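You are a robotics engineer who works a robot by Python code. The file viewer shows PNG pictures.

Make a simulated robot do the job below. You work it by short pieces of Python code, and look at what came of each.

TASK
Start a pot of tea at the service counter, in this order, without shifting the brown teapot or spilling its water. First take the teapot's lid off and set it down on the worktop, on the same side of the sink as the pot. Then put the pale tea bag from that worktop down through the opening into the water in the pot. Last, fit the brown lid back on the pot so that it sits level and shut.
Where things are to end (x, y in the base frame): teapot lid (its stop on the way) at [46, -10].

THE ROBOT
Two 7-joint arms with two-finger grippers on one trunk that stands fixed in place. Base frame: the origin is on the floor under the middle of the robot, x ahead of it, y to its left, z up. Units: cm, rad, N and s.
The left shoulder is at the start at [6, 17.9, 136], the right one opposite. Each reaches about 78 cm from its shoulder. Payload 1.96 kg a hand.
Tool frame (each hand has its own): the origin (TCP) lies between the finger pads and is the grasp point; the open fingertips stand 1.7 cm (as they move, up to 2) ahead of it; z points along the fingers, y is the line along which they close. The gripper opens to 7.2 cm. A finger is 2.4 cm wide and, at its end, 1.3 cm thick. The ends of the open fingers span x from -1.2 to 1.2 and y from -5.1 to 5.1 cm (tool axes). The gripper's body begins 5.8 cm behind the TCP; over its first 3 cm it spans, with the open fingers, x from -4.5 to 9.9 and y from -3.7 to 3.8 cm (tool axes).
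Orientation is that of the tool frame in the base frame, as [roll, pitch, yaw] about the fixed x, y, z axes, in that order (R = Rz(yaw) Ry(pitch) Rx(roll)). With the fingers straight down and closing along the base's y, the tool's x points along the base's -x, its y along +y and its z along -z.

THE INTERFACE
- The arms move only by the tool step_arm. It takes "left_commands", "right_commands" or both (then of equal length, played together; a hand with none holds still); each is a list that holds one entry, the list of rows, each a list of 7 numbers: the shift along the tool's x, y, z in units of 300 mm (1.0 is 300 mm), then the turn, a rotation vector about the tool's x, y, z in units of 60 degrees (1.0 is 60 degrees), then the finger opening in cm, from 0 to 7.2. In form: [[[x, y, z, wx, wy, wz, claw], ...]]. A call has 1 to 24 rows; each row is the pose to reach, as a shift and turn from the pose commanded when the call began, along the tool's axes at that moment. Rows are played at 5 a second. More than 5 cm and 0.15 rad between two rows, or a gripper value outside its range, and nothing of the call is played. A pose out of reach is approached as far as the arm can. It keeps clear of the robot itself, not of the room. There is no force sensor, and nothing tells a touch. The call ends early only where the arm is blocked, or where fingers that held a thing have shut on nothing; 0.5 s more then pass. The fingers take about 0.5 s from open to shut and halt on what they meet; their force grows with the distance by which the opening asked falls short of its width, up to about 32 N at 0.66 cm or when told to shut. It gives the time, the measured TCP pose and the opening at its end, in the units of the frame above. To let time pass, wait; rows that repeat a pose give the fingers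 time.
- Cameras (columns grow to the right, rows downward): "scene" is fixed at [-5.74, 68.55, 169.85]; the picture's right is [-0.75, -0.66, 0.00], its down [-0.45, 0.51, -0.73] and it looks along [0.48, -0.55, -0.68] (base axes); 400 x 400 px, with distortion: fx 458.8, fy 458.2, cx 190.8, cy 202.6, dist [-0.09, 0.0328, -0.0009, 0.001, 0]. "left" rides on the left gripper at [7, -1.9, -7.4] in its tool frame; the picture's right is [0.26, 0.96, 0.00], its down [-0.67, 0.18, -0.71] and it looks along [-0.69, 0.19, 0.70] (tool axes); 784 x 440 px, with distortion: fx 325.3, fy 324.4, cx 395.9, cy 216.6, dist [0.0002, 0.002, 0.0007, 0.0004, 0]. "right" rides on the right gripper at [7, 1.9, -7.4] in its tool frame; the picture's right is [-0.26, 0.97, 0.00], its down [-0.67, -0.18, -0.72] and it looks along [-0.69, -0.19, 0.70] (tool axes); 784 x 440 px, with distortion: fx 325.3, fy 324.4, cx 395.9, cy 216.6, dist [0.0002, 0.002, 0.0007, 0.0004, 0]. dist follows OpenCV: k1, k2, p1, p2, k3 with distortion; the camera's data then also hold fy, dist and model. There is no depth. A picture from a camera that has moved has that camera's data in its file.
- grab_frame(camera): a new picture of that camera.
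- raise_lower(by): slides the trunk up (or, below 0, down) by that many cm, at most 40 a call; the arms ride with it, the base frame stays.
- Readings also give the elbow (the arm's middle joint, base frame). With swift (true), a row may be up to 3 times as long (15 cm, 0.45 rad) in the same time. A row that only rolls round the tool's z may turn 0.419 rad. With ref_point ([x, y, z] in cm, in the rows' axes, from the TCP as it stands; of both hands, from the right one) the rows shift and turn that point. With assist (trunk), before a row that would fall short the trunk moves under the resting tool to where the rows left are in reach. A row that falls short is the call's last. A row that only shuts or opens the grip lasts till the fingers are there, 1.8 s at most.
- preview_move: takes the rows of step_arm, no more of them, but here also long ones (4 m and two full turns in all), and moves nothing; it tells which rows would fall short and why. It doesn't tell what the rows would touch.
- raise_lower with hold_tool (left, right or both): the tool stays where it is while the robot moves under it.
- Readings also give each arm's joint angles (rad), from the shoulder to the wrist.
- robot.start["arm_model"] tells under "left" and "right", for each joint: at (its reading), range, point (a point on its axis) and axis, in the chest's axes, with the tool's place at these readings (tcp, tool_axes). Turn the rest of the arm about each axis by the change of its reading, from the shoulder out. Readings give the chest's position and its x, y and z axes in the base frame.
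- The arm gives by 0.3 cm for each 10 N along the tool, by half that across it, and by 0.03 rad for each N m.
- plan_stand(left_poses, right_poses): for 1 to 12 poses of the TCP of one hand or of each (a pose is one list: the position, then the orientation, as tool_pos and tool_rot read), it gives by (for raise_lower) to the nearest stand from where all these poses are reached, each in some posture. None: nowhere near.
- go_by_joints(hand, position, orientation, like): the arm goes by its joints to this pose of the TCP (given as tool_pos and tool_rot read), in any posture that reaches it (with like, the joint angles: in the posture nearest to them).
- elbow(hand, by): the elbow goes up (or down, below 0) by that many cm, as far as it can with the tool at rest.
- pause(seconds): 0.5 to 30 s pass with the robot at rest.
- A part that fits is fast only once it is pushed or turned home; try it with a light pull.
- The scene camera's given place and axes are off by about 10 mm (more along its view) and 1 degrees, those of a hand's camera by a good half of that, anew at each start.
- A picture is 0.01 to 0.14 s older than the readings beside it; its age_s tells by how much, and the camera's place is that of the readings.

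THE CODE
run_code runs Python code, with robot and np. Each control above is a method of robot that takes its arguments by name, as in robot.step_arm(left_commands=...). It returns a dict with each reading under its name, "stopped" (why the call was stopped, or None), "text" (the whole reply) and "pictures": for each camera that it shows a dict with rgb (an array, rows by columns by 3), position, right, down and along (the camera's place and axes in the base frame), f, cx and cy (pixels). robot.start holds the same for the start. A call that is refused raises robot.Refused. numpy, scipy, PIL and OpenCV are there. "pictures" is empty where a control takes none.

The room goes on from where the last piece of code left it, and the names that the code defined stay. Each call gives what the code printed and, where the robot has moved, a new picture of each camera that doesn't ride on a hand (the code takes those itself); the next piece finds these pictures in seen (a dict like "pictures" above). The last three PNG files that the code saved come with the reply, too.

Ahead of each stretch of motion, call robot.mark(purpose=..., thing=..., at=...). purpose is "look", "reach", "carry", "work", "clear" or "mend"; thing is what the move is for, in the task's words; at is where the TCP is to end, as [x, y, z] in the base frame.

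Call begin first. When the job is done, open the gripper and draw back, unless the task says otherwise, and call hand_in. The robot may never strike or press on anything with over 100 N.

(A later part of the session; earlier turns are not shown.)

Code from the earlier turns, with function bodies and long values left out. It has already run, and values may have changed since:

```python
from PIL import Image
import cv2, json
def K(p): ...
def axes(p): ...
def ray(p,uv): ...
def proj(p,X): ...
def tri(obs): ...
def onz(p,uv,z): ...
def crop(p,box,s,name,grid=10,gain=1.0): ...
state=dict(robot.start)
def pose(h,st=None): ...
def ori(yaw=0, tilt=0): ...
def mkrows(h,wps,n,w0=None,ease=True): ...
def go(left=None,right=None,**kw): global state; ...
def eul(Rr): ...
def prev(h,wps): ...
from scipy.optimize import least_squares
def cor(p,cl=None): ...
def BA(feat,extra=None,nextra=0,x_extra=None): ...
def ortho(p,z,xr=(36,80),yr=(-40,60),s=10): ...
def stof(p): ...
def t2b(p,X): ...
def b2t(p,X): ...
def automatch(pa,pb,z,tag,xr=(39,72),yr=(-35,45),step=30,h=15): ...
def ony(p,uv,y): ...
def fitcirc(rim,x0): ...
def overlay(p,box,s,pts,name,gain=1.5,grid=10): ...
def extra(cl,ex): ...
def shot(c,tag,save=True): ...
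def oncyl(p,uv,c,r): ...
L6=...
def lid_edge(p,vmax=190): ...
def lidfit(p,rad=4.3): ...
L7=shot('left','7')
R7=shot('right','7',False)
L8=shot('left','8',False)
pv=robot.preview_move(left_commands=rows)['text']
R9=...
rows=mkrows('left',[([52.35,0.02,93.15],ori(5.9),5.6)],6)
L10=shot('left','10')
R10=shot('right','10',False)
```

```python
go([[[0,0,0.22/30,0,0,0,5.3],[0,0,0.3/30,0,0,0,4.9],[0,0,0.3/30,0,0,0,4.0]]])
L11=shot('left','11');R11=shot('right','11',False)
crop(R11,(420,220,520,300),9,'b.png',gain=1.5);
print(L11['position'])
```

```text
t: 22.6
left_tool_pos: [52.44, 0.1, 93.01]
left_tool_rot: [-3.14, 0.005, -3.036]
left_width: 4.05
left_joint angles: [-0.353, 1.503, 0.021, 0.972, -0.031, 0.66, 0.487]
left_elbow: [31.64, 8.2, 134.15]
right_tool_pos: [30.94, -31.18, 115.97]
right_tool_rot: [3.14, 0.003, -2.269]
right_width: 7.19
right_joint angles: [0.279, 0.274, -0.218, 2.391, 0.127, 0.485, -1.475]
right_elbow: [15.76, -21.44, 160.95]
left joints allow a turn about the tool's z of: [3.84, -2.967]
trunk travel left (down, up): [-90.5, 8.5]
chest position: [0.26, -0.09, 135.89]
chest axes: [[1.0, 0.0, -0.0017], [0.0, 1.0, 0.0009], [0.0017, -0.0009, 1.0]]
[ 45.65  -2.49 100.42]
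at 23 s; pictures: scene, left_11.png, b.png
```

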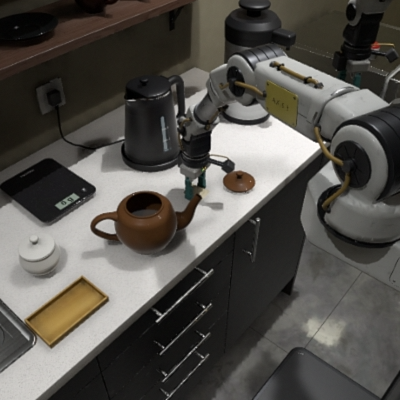

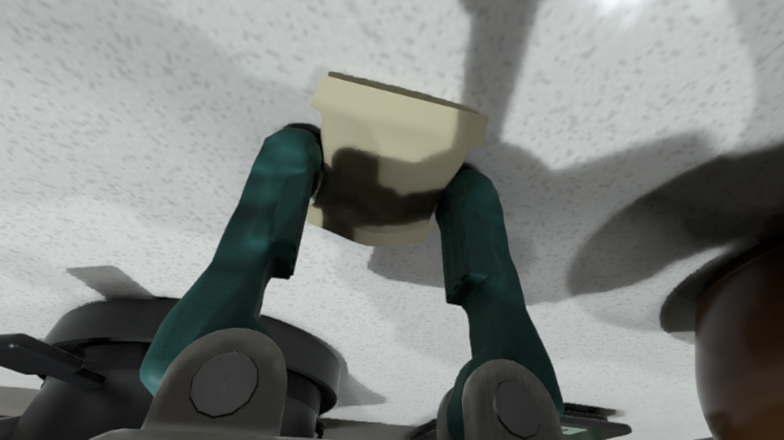

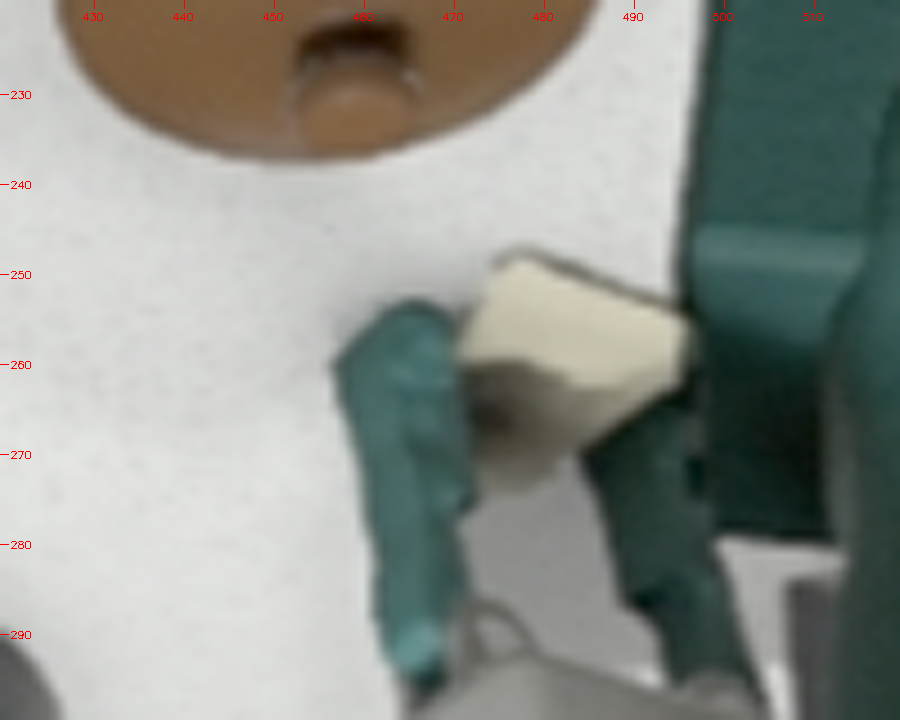

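```python
go([[[0,0,0,0,0,0,3.5],[0,0,0,0,0,0,3.0],[0,0,0,0,0,0,2.5]]])
L12=shot('left','12');R12=shot('right','12',False)
crop(R12,(420,220,520,300),9,'b.png',gain=1.5);crop(L12,(270,50,520,290),4,'c.png',gain=1.7);
```

```text
t: 24.0
left_tool_pos: [52.45, 0.14, 92.99]
left_tool_rot: [-3.138, -0.006, -3.035]
left_width: 2.32
left_joint angles: [-0.349, 1.508, 0.024, 0.96, -0.031, 0.675, 0.482]
left_elbow: [31.58, 8.64, 134.21]
right_tool_pos: [30.97, -31.18, 115.97]
right_tool_rot: [3.14, 0.001, -2.269]
right_width: 7.19
right_joint angles: [0.279, 0.272, -0.218, 2.391, 0.127, 0.487, -1.475]
right_elbow: [15.76, -21.44, 160.95]
left joints allow a turn about the tool's z of: [3.84, -2.967]
trunk travel left (down, up): [-90.5, 8.5]
chest position: [0.3, -0.09, 135.89]
chest axes: [[1.0, 0.0, -0.002], [0.0, 1.0, 0.0009], [0.002, -0.0009, 1.0]]
at 24 s; pictures: scene, left_12.png, b.png, c.png
```

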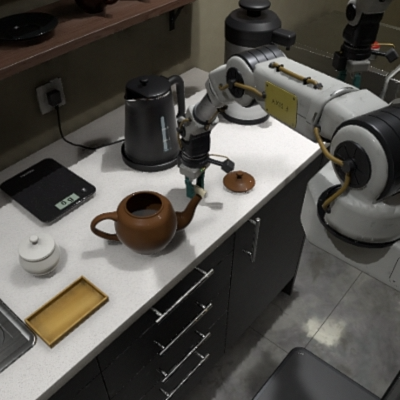

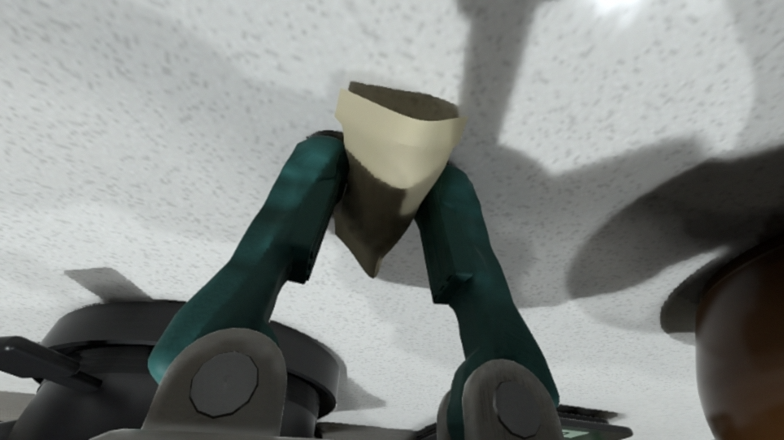

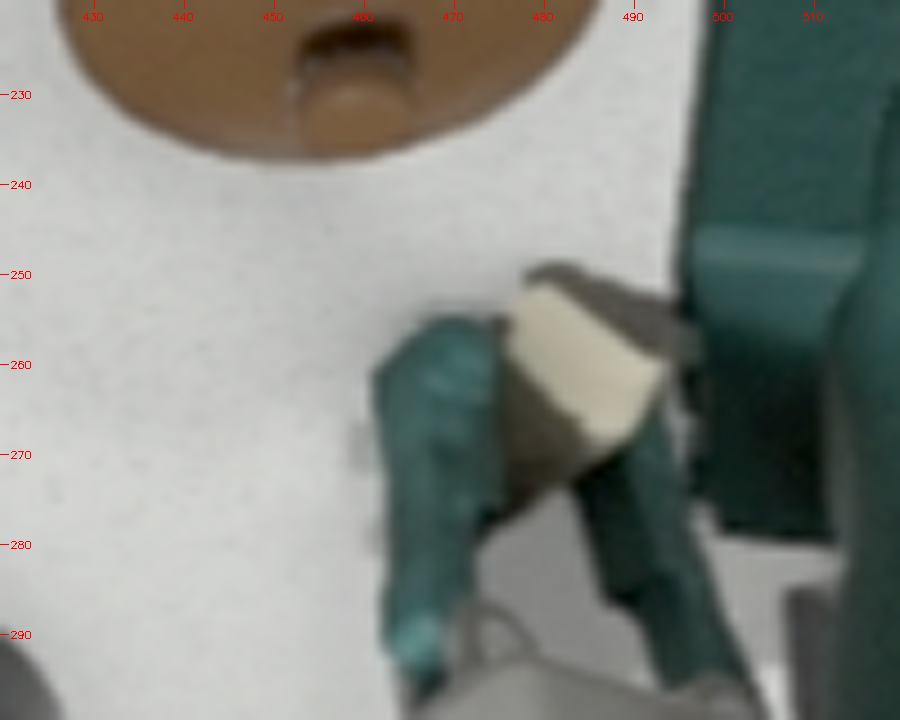

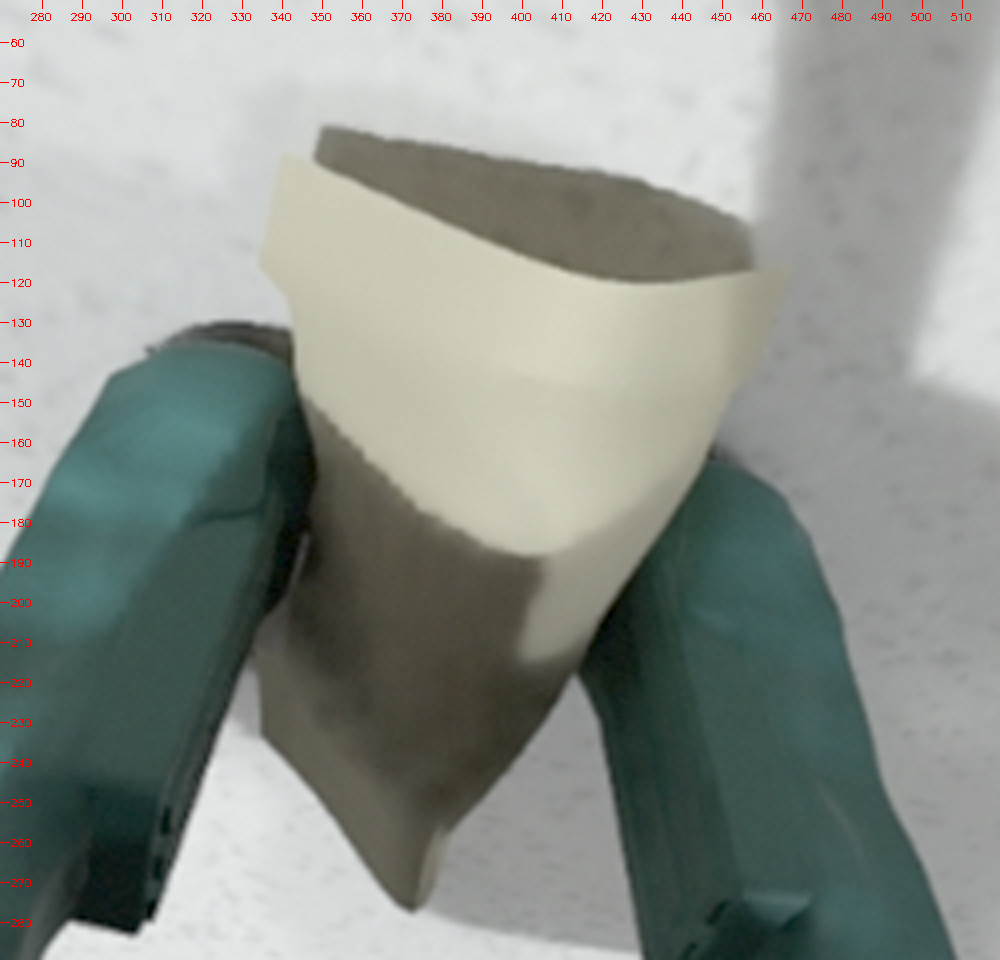

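```python
go([[[0,0,0,0,0,0,1.4]]])
robot.mark(purpose='carry',thing='pale tea bag',at=[50.1,20.1,101.5])
go(mkrows('left',[([52.4,0.5,98],ori(5.9),1.4)],6))
L13=shot('left','13');R13=shot('right','13',False);S13=shot('scene','13',False)
crop(R13,(430,240,530,330),9,'b.png',gain=1.5);crop(S13,(160,140,240,220),11,'c.png',gain=1.3);
```

```text
t: 24.9
left_tool_pos: [52.29, 0.02, 93.08]
left_tool_rot: [-3.14, -0.006, -3.035]
left_width: 1.49
left_joint angles: [-0.353, 1.51, 0.024, 0.956, -0.031, 0.677, 0.483]
left_elbow: [31.5, 8.15, 134.35]
right_tool_pos: [30.97, -31.18, 115.96]
right_tool_rot: [3.14, 0.001, -2.269]
right_width: 7.19
right_joint angles: [0.279, 0.272, -0.218, 2.391, 0.127, 0.487, -1.475]
right_elbow: [15.76, -21.44, 160.95]
left joints allow a turn about the tool's z of: [3.84, -2.967]
trunk travel left (down, up): [-90.5, 8.5]
chest position: [0.3, -0.1, 135.89]
chest axes: [[1.0, 0.0, -0.002], [0.0, 1.0, 0.0009], [0.002, -0.0009, 1.0]]
t: 26.5
left_tool_pos: [52.36, 0.53, 97.83]
left_tool_rot: [-3.135, 0.006, -3.044]
left_width: 1.43
left_joint angles: [-0.342, 1.323, 0.023, 1.155, -0.033, 0.654, 0.471]
left_elbow: [31.28, 8.58, 139.31]
right_tool_pos: [30.97, -31.18, 115.96]
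right_tool_rot: [3.14, 0.001, -2.269]
right_width: 7.19
right_joint angles: [0.279, 0.274, -0.218, 2.391, 0.127, 0.487, -1.475]
right_elbow: [15.76, -21.44, 160.95]
left joints allow a turn about the tool's z of: [4.014, -2.967]
trunk travel left (down, up): [-90.5, 8.5]
chest position: [0.29, -0.09, 135.89]
chest axes: [[1.0, 0.0, -0.0019], [0.0, 1.0, 0.0009], [0.0019, -0.0009, 1.0]]
at 27 s; pictures: scene, left_13.png, b.png, c.png
```

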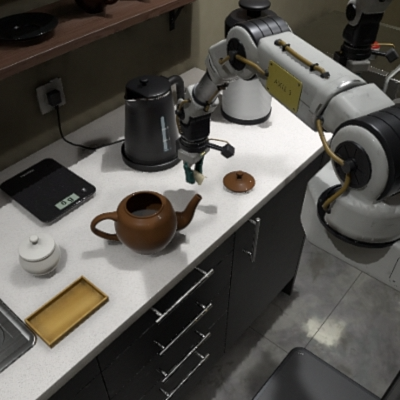

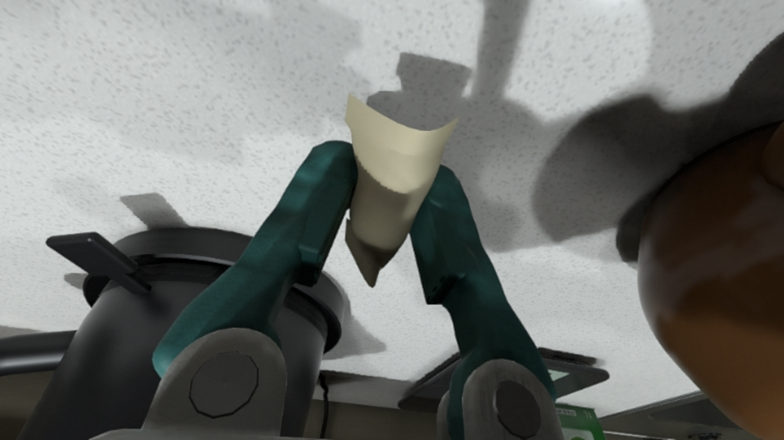

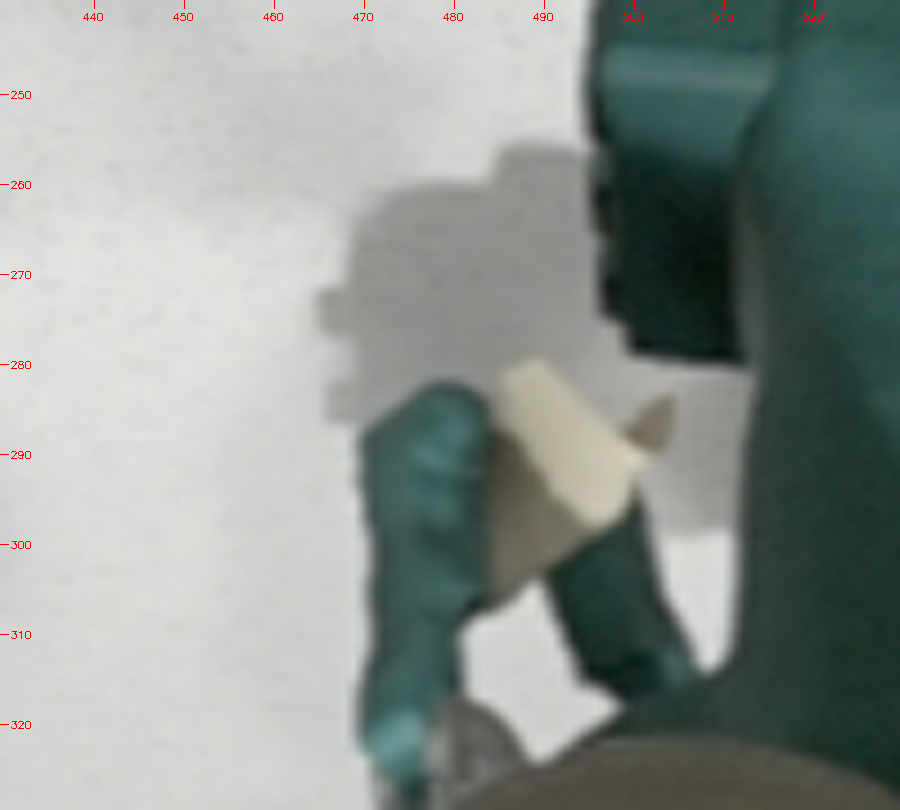

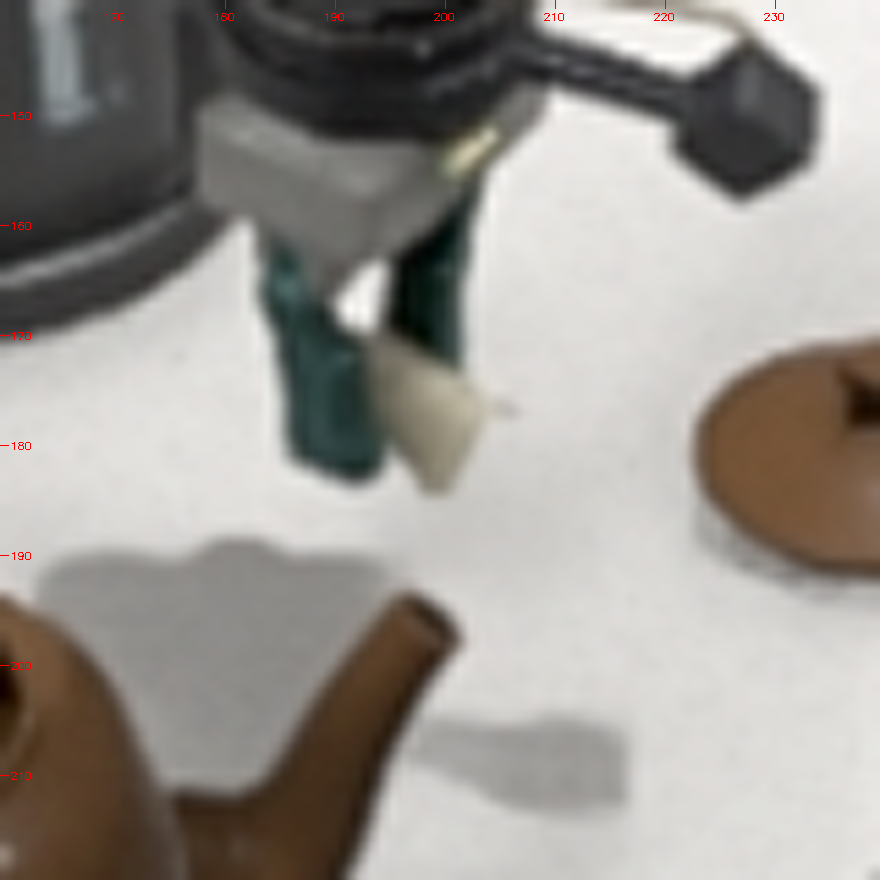

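```python
for a,b in [((349,94),(489,279.5)),((459,118),(504,283.5))]:
    X,e=tri([(cor(L13),a),(cor(R13),b)]); print(np.round(b2t(L13,X),2),e)
robot.mark(purpose='carry',thing='pale tea bag',at=[48.9,20.1,105.1])
rows=mkrows('left',[([52.0,3.0,104.5],ori(5,10),1.4),([50.8,9.5,109.2],ori(3,24),1.4),([49.4,17,109.6],ori(1,39),1.4),([48.9,20.1,107.6],ori(0,45),1.4)],16)
pv=robot.preview_move(left_commands=rows)['text'];print(pv)
if 'every row' in pv:
    go(rows)
    L14=shot('left','14');R14=shot('right','14',False);S14=shot('scene','14',False)
    crop(R14,(560,300,700,420),8,'b.png',gain=1.7);crop(S14,(100,150,210,260),9,'c.png',gain=1.7);
```

```text
[ 2.75 -1.42  1.36] [array([ 0.3, -0.5]), array([-0.1,  0.1])]
[2.73 1.65 1.65] [array([ 0., -0.]), array([-0.,  0.])]
every row is in reach
t: 30.7
left_tool_pos: [48.93, 20.23, 107.54]
left_tool_rot: [3.132, 0.786, 3.136]
left_width: 1.4
left_joint angles: [-0.312, 0.88, -0.372, 2.192, -0.227, -0.705, 0.419]
left_elbow: [27.89, 11.95, 150.63]
right_tool_pos: [30.92, -31.1, 116.01]
right_tool_rot: [3.14, 0.001, -2.269]
right_width: 7.19
right_joint angles: [0.279, 0.274, -0.218, 2.391, 0.127, 0.487, -1.473]
right_elbow: [15.9, -21.37, 160.86]
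left joints allow a turn about the tool's z of: [3.142, -5.411]
trunk travel left (down, up): [-90.5, 8.5]
chest position: [0.31, -0.04, 135.96]
chest axes: [[1.0, 0.0, -0.0017], [0.0, 1.0, 0.0003], [0.0017, -0.0003, 1.0]]
at 31 s; pictures: scene, left_14.png, b.png, c.png
```

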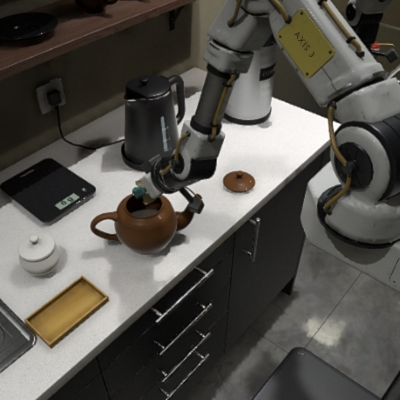

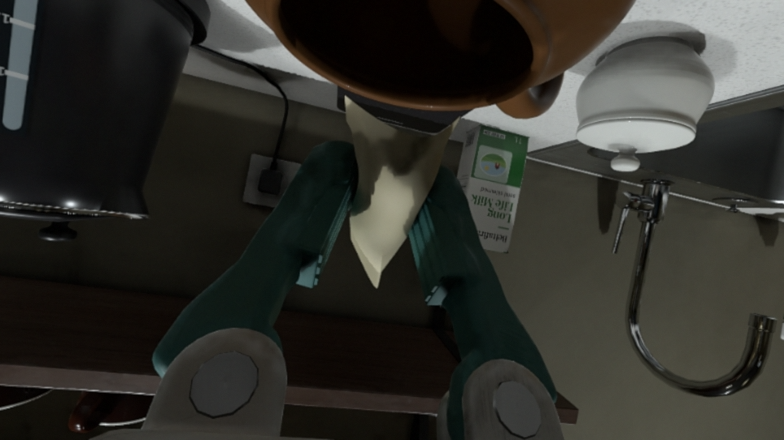

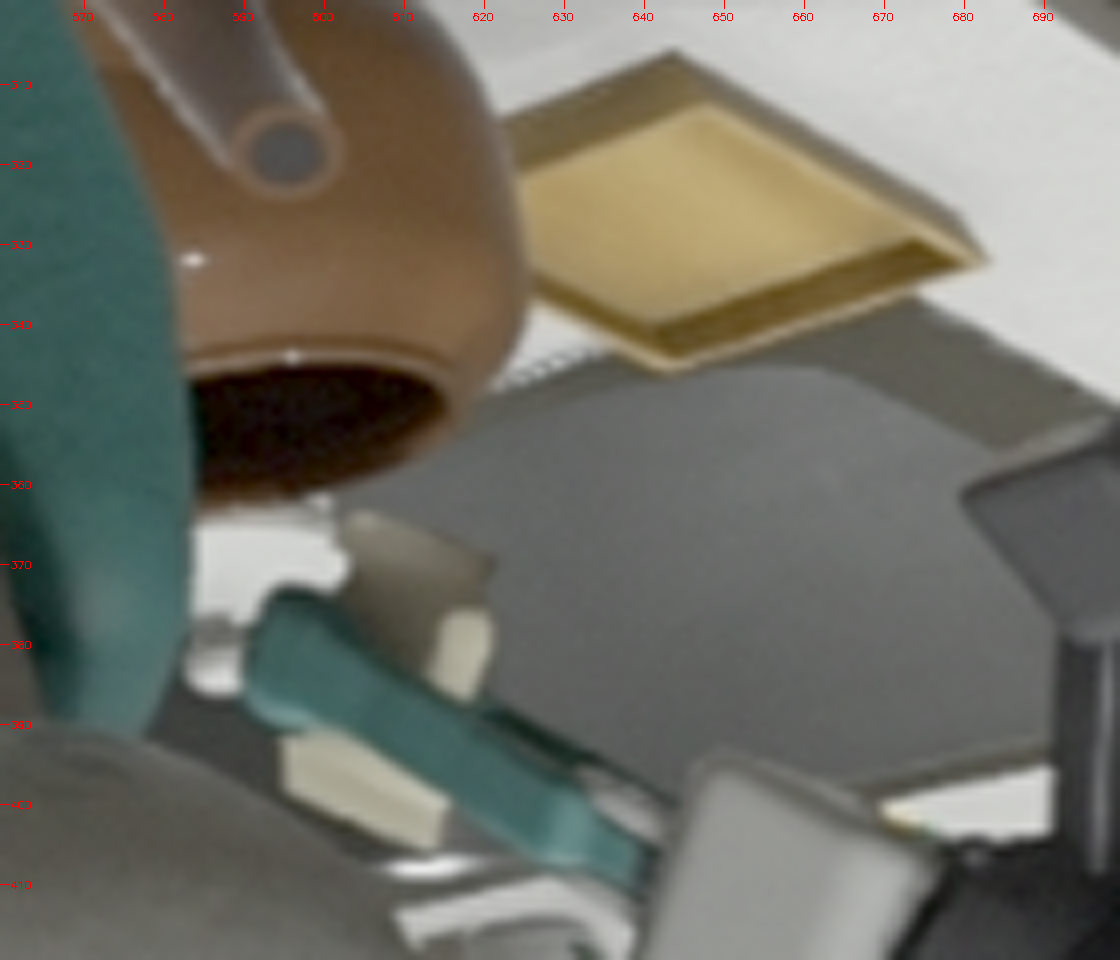

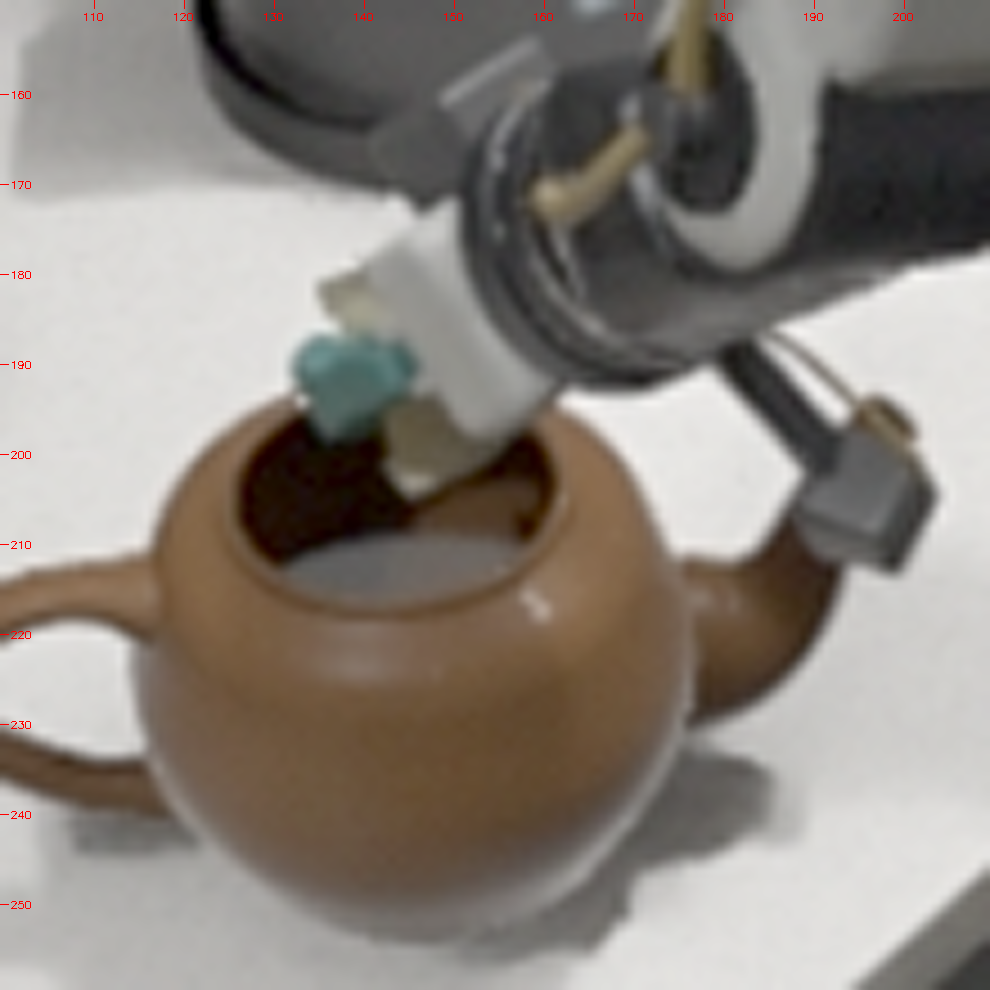

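```python
th=np.linspace(0,2*np.pi,40)
ring=lambda c,r:np.c_[c[0]+r*np.cos(th),c[1]+r*np.sin(th),np.full(40,c[2])]
overlay(L14,(230,0,620,200),3,ring([49.75,20.1,102.6],3.8),'a.png',gain=1.8,grid=20)
op=np.array([onz(cor(L14),uv,102.55) for uv in [(279,10),(291,40),(330,70),(400,94),(470,96),(515,78),(532,50),(520,20)]])
s=least_squares(lambda x:np.linalg.norm(op[:,:2]-x[:2],axis=1)-x[2],[50,20,4]);print('opening',s.x,s.fun)
if np.linalg.norm(s.x[:2]-[49.75,20.1])<0.6:
    go(mkrows('left',[([48.85,20.1,105.1],ori(0,45),1.4)],5))
    L15=shot('left','15');R15=shot('right','15',False)
    crop(R15,(560,300,700,420),8,'b.png',gain=1.7)
```

```text
opening [49.45985649 20.00451815  3.72357441] [-0.0819673   0.06976708  0.05805499 -0.06535723 -0.02394612  0.02436787
  0.05894966 -0.03986895]
t: 33.7
left_tool_pos: [48.84, 19.97, 105.31]
left_tool_rot: [-3.134, 0.786, -3.137]
left_width: 1.4
left_joint angles: [-0.297, 0.969, -0.347, 2.147, -0.202, -0.747, 0.422]
left_elbow: [29.53, 11.99, 148.93]
right_tool_pos: [30.93, -31.1, 116.01]
right_tool_rot: [3.14, 0.001, -2.269]
right_width: 7.19
right_joint angles: [0.279, 0.274, -0.218, 2.391, 0.127, 0.487, -1.473]
right_elbow: [15.9, -21.37, 160.86]
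left joints allow a turn about the tool's z of: [2.793, -5.411]
trunk travel left (down, up): [-90.5, 8.5]
chest position: [0.32, -0.04, 135.96]
chest axes: [[1.0, 0.0, -0.0017], [0.0, 1.0, 0.0004], [0.0017, -0.0004, 1.0]]
at 34 s; pictures: scene, a.png, left_15.png, b.png
```

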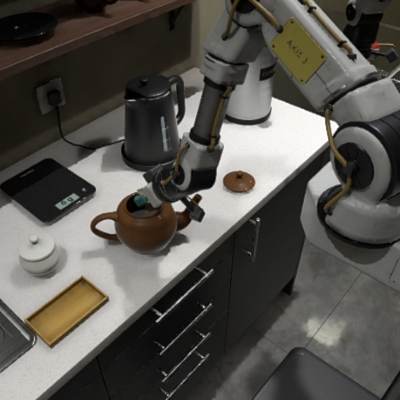

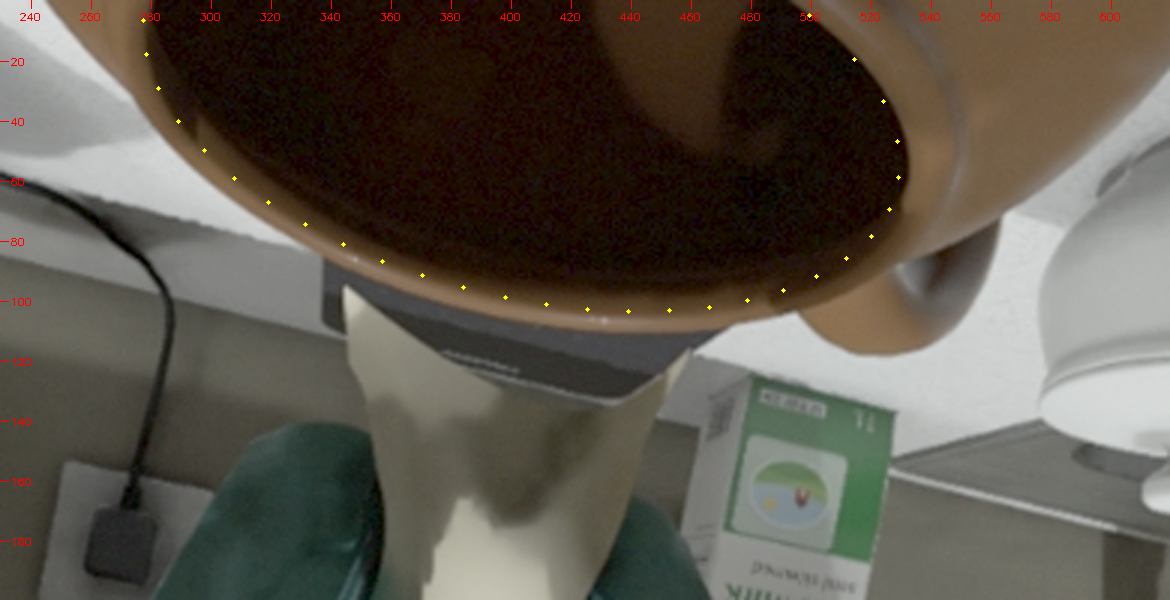

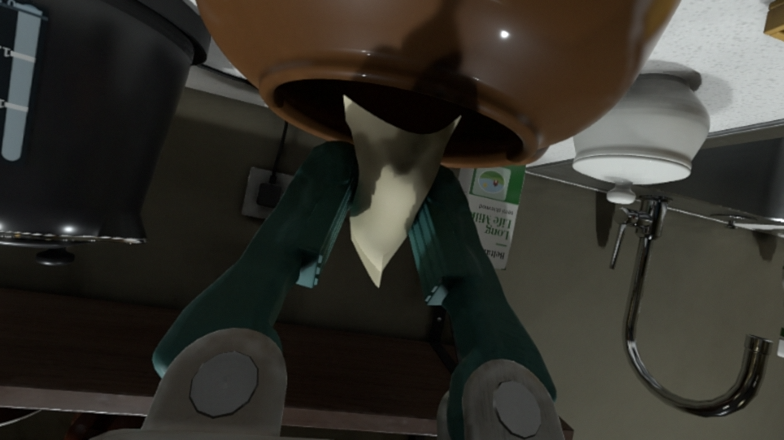

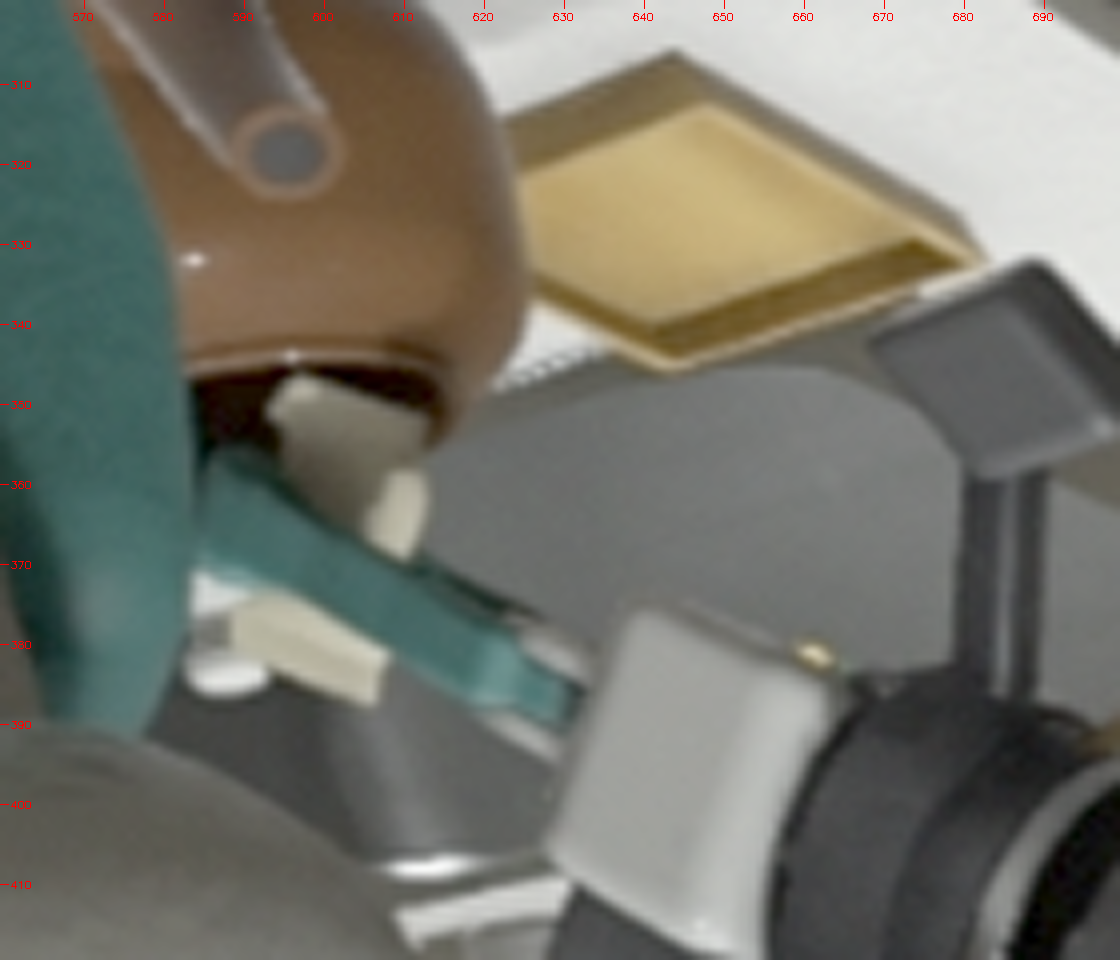

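```python
robot.mark(purpose='clear',thing='pale tea bag',at=[48.85,20.05,105.0])
rows=mkrows('left',[([48.85,20.05,105.0],ori(0,45),5.4)],7,ease=False)
go(rows)
L16=shot('left','16');R16=shot('right','16',False);S16=shot('scene','16',False)
crop(R16,(560,300,700,420),8,'b.png',gain=1.7);crop(S16,(100,150,210,260),9,'c.png',gain=1.7);
```

```text
t: 36.6
left_tool_pos: [48.76, 20.0, 105.1]
left_tool_rot: [3.137, 0.781, 3.137]
left_width: 5.35
left_joint angles: [-0.3, 0.981, -0.347, 2.142, -0.192, -0.747, 0.415]
left_elbow: [29.4, 11.79, 148.13]
right_tool_pos: [30.92, -31.11, 116.01]
right_tool_rot: [3.14, 0.001, -2.269]
right_width: 7.19
right_joint angles: [0.279, 0.274, -0.218, 2.391, 0.127, 0.487, -1.473]
right_elbow: [15.9, -21.37, 160.86]
left joints allow a turn about the tool's z of: [2.793, -5.411]
trunk travel left (down, up): [-90.5, 8.5]
chest position: [0.3, -0.05, 135.96]
chest axes: [[1.0, 0.0, -0.0016], [0.0, 1.0, 0.0004], [0.0016, -0.0004, 1.0]]
at 37 s; pictures: scene, left_16.png, b.png, c.png
```

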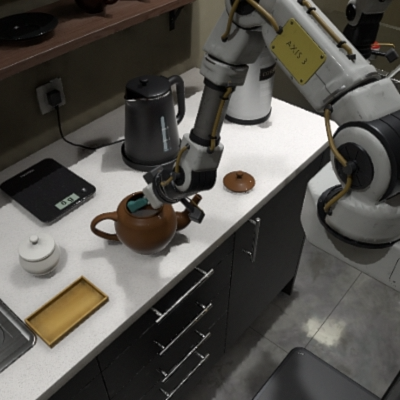

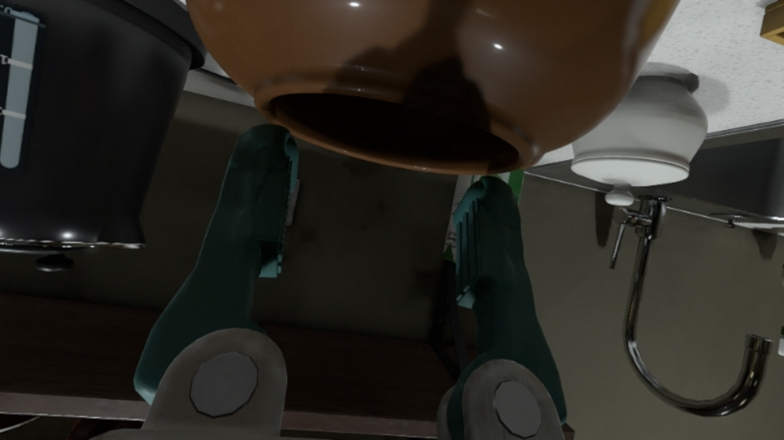

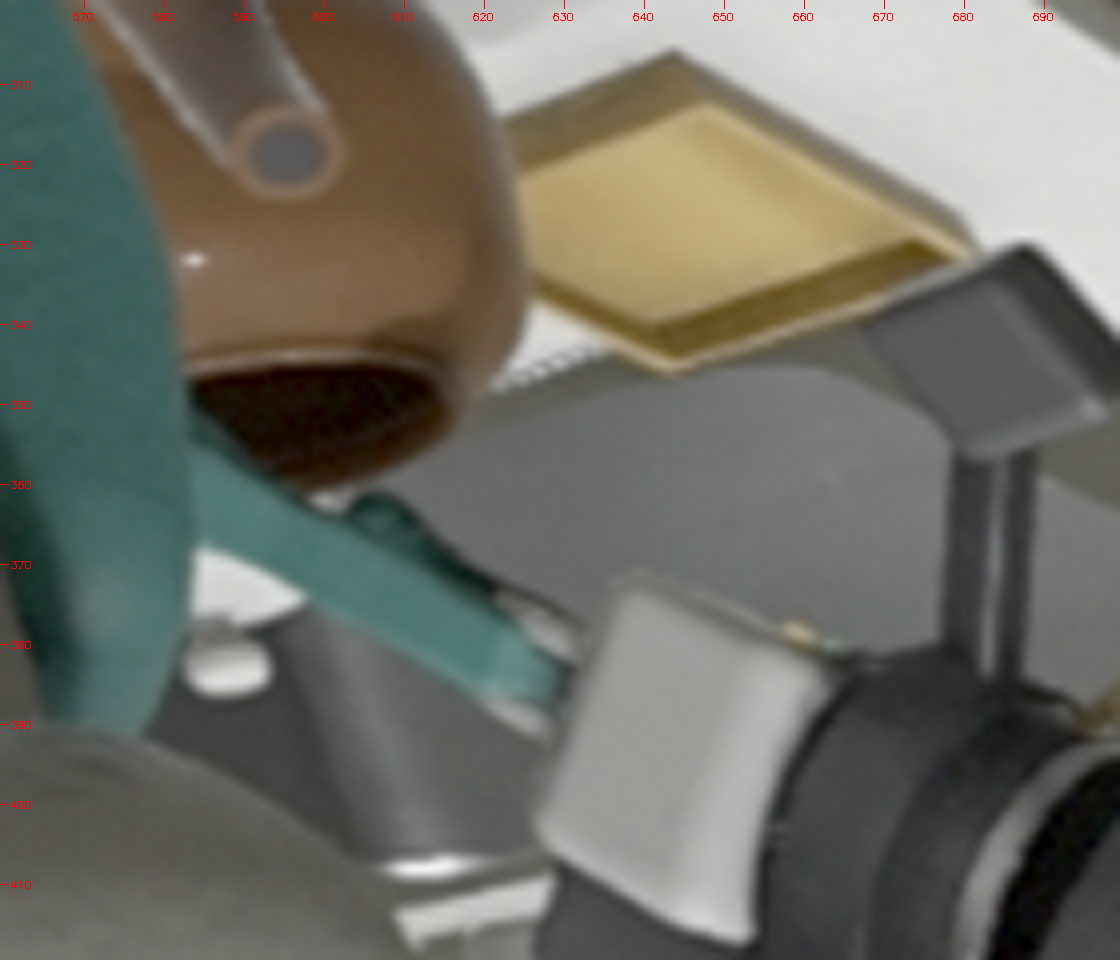

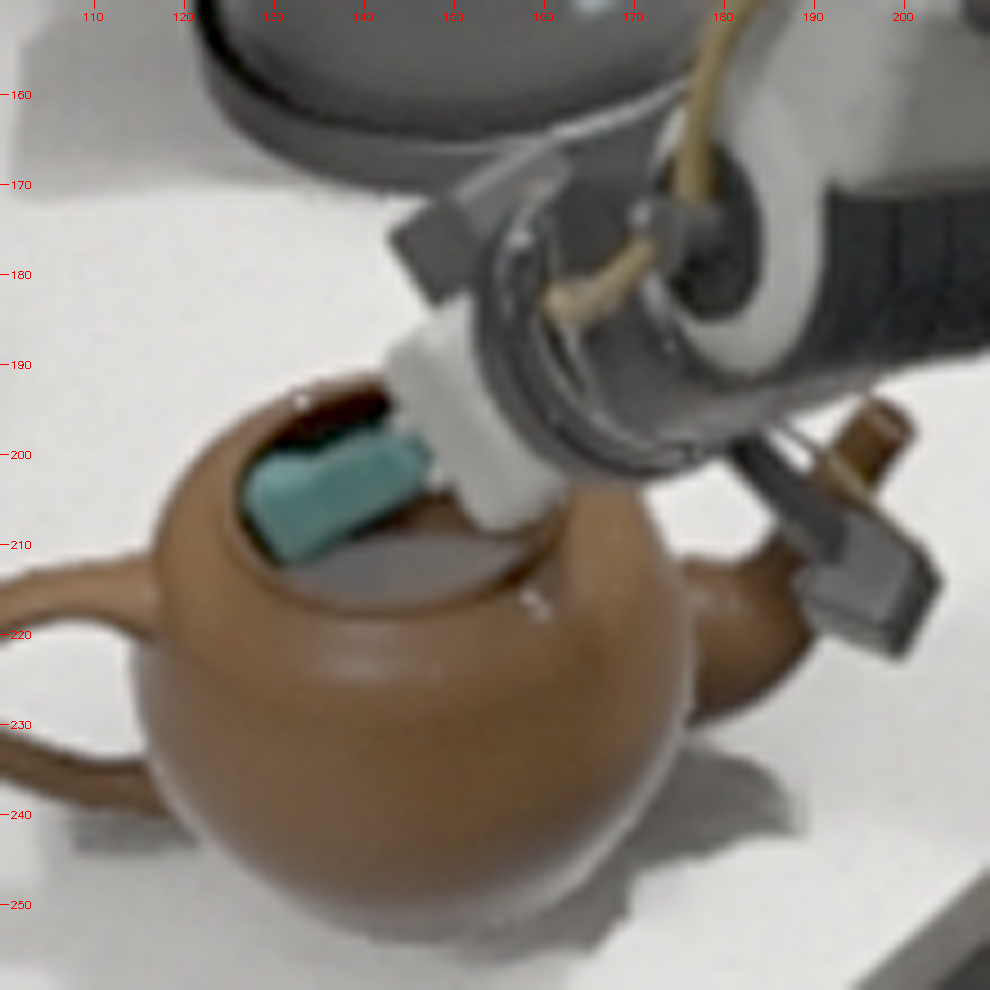

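```python
kn=tri([(cor(R9),(459,230.8)),(cor(S13),(238,176))])
print(kn, onz(cor(R9),(459,230.8),94.5))
robot.mark(purpose='reach',thing='teapot lid',at=[46.15,-10.05,95.05])
rows=mkrows('left',[([49.2,19.9,108.0],ori(0,30),5.4),([50.0,17.5,110.5],ori(0,0),4.6)],11)
pv=robot.preview_move(left_commands=rows)['text'];print(pv)
if 'every row' in pv:
    go(rows)
    L17=shot('left','17');S17=shot('scene','17',False)
    crop(L17,(320,0,600,200),4,'b.png',gain=1.7);crop(S17,(100,150,210,260),9,'c.png',gain=1.7);
```

```text
(array([46.08664242, -9.98478976, 93.85505798]), [array([ 0.6, -1. ]), array([-0.3, -0.5])]) [ 45.79765845 -10.47705039  94.5       ]
every row is in reach
t: 40.0
left_tool_pos: [50.03, 17.53, 110.39]
left_tool_rot: [-3.141, 0.001, -3.136]
left_width: 4.63
left_joint angles: [0.368, 0.88, 0.478, 1.676, -0.564, 0.723, 0.396]
left_elbow: [27.87, 24.64, 150.71]
right_tool_pos: [30.9, -31.06, 116.03]
right_tool_rot: [3.14, 0.001, -2.269]
right_width: 7.19
right_joint angles: [0.279, 0.272, -0.218, 2.391, 0.127, 0.487, -1.473]
right_elbow: [15.9, -21.37, 160.86]
left joints allow a turn about the tool's z of: [3.665, -3.665]
trunk travel left (down, up): [-90.5, 8.5]
chest position: [0.32, 0.01, 135.94]
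chest axes: [[1.0, 0.0, -0.0017], [0.0, 1.0, 0.0], [0.0017, 0.0, 1.0]]
at 40 s; pictures: scene, left_17.png, b.png, c.png
```

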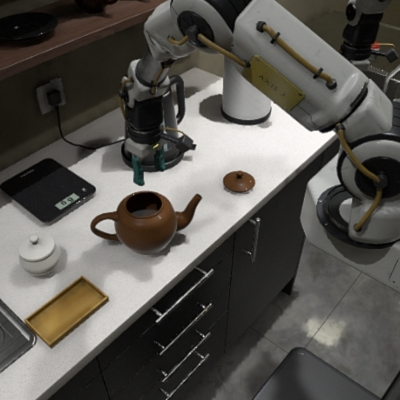

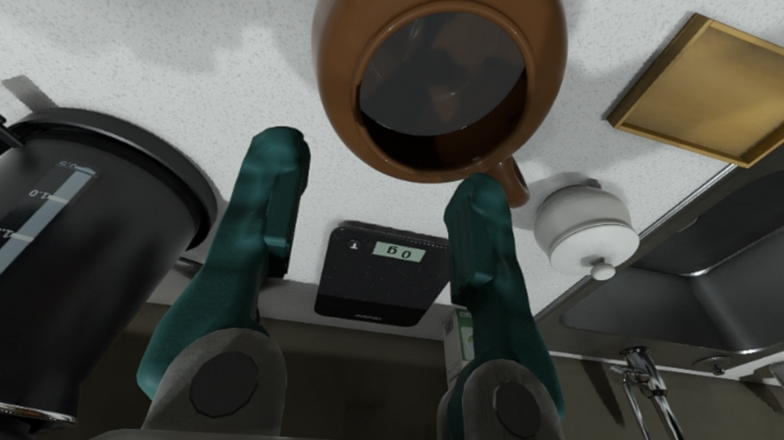

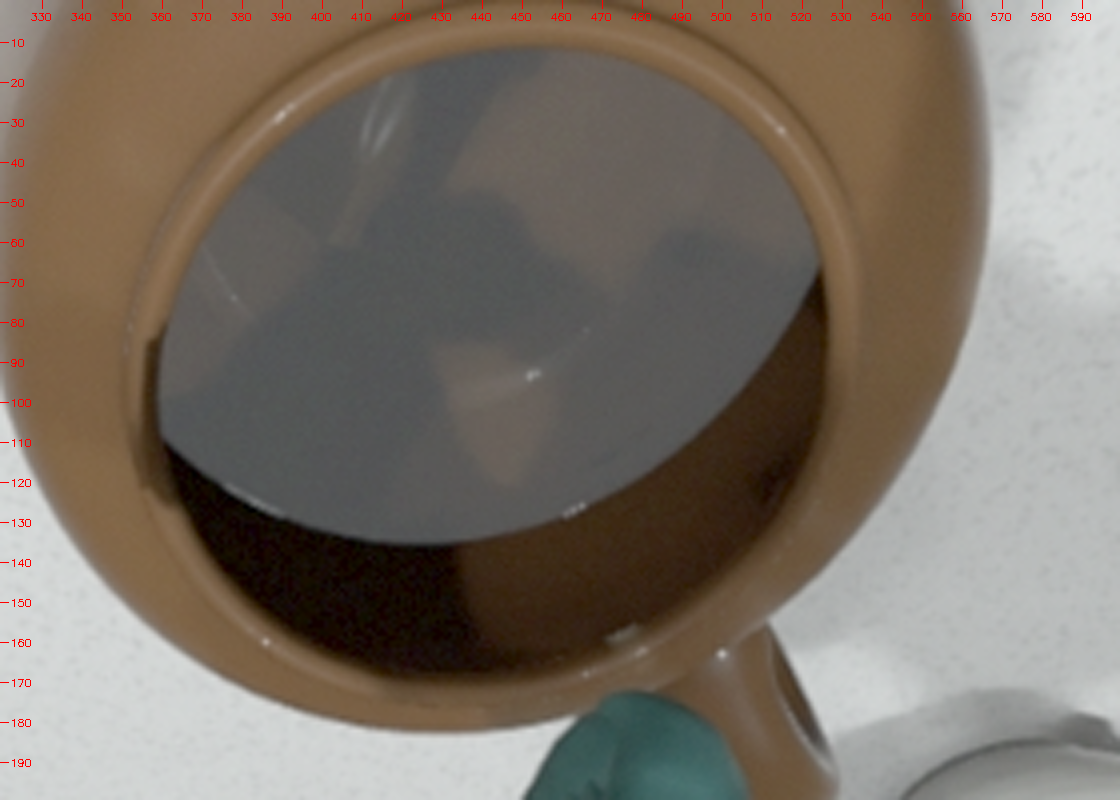

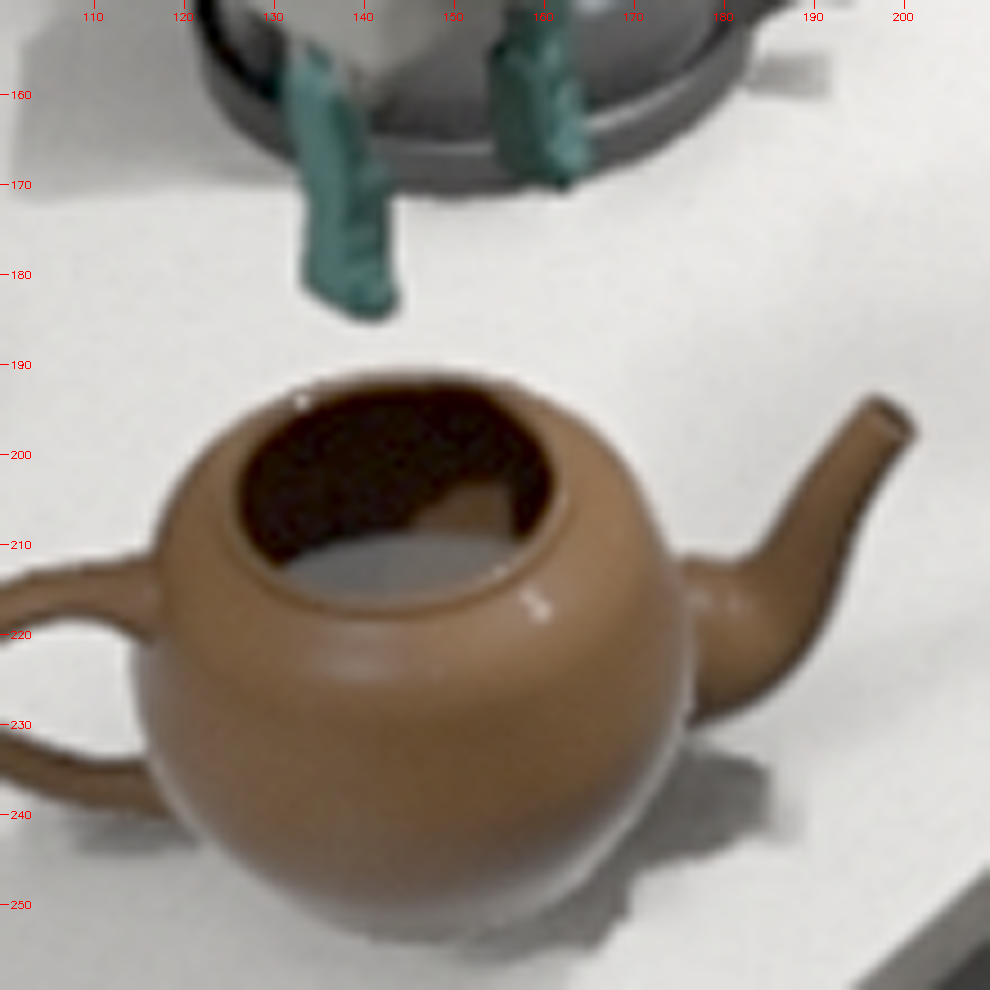

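```python
def avg(c,n=8):
    ps=[robot.grab_frame(camera=c)['pictures'][c] for i in range(n)]
    p=dict(ps[0]); p['rgbf']=np.mean([q['rgb'].astype(float) for q in ps],0); p['rgb']=p['rgbf'].round().astype(np.uint8); p['cam']=c; return p
La,Ra,Sa=avg('left'),avg('right'),avg('scene')
a=La['rgbf'][0:180,345:545]; med=np.median(La['rgbf'][40:110,390:490].reshape(-1,3),0)
Image.fromarray(cv2.resize(np.clip((a-med)*7+110,0,255).astype(np.uint8),None,fx=5,fy=5,interpolation=cv2.INTER_CUBIC)).save('a.png')
Image.fromarray(cv2.resize(Ra['rgb'],None,fx=2,fy=2,interpolation=cv2.INTER_CUBIC)).save('b.png')
Image.fromarray(cv2.resize(Sa['rgb'],None,fx=3,fy=3,interpolation=cv2.INTER_CUBIC)).save('c.png')
edge=[(359,100),(368,62),(392,31),(425,14),(460,11),(495,23),(519,50),(527,88)]
for z in [91.8,95]: print(z,[np.round(onz(cor(L17),uv,z)[:2],1).tolist() for uv in edge])
op=np.array([onz(cor(L17),uv,102.55) for uv in edge+[(515,135),(480,162),(430,170),(385,152)]])
s=least_squares(lambda x:np.linalg.norm(op[:,:2]-x[:2],axis=1)-x[2],[50,20,4]);print('opening',s.x,s.fun)
for z in [94,95,96,97]:
    op=np.array([onz(cor(L17),uv,z) for uv in [(361,109),(390,129),(425,135.5),(465,127),(500,103),(524,68)]])
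    s=least_squares(lambda x:np.linalg.norm(op[:,:2]-x[:2],axis=1)-x[2],[50,20,4]);print('water',z,s.x)
```

```text
91.8 [[56.1, 16.6], [52.9, 16.6], [50.4, 17.8], [48.8, 19.7], [48.0, 21.9], [48.0, 24.5], [49.1, 27.0], [51.4, 29.1]]
95 [[54.4, 16.5], [51.7, 16.6], [49.5, 17.6], [48.1, 19.2], [47.4, 21.1], [47.4, 23.4], [48.3, 25.6], [50.3, 27.5]]
opening [49.75659278 20.28318695  3.92182588] [ 0.02555665  0.03282811  0.06755049  0.0371734  -0.0048087  -0.03839712
 -0.092941   -0.11462295  0.19016441  0.08855864 -0.09928779 -0.09177415]
water 94 [50.11414814 20.45405973  6.58911133]
water 95 [49.81289293 20.2686162   6.30229445]
water 96 [49.51163773 20.08317266  6.01547756]
water 97 [49.21038252 19.89772913  5.72866068]
at 40 s; pictures: a.png, b.png, c.png
```

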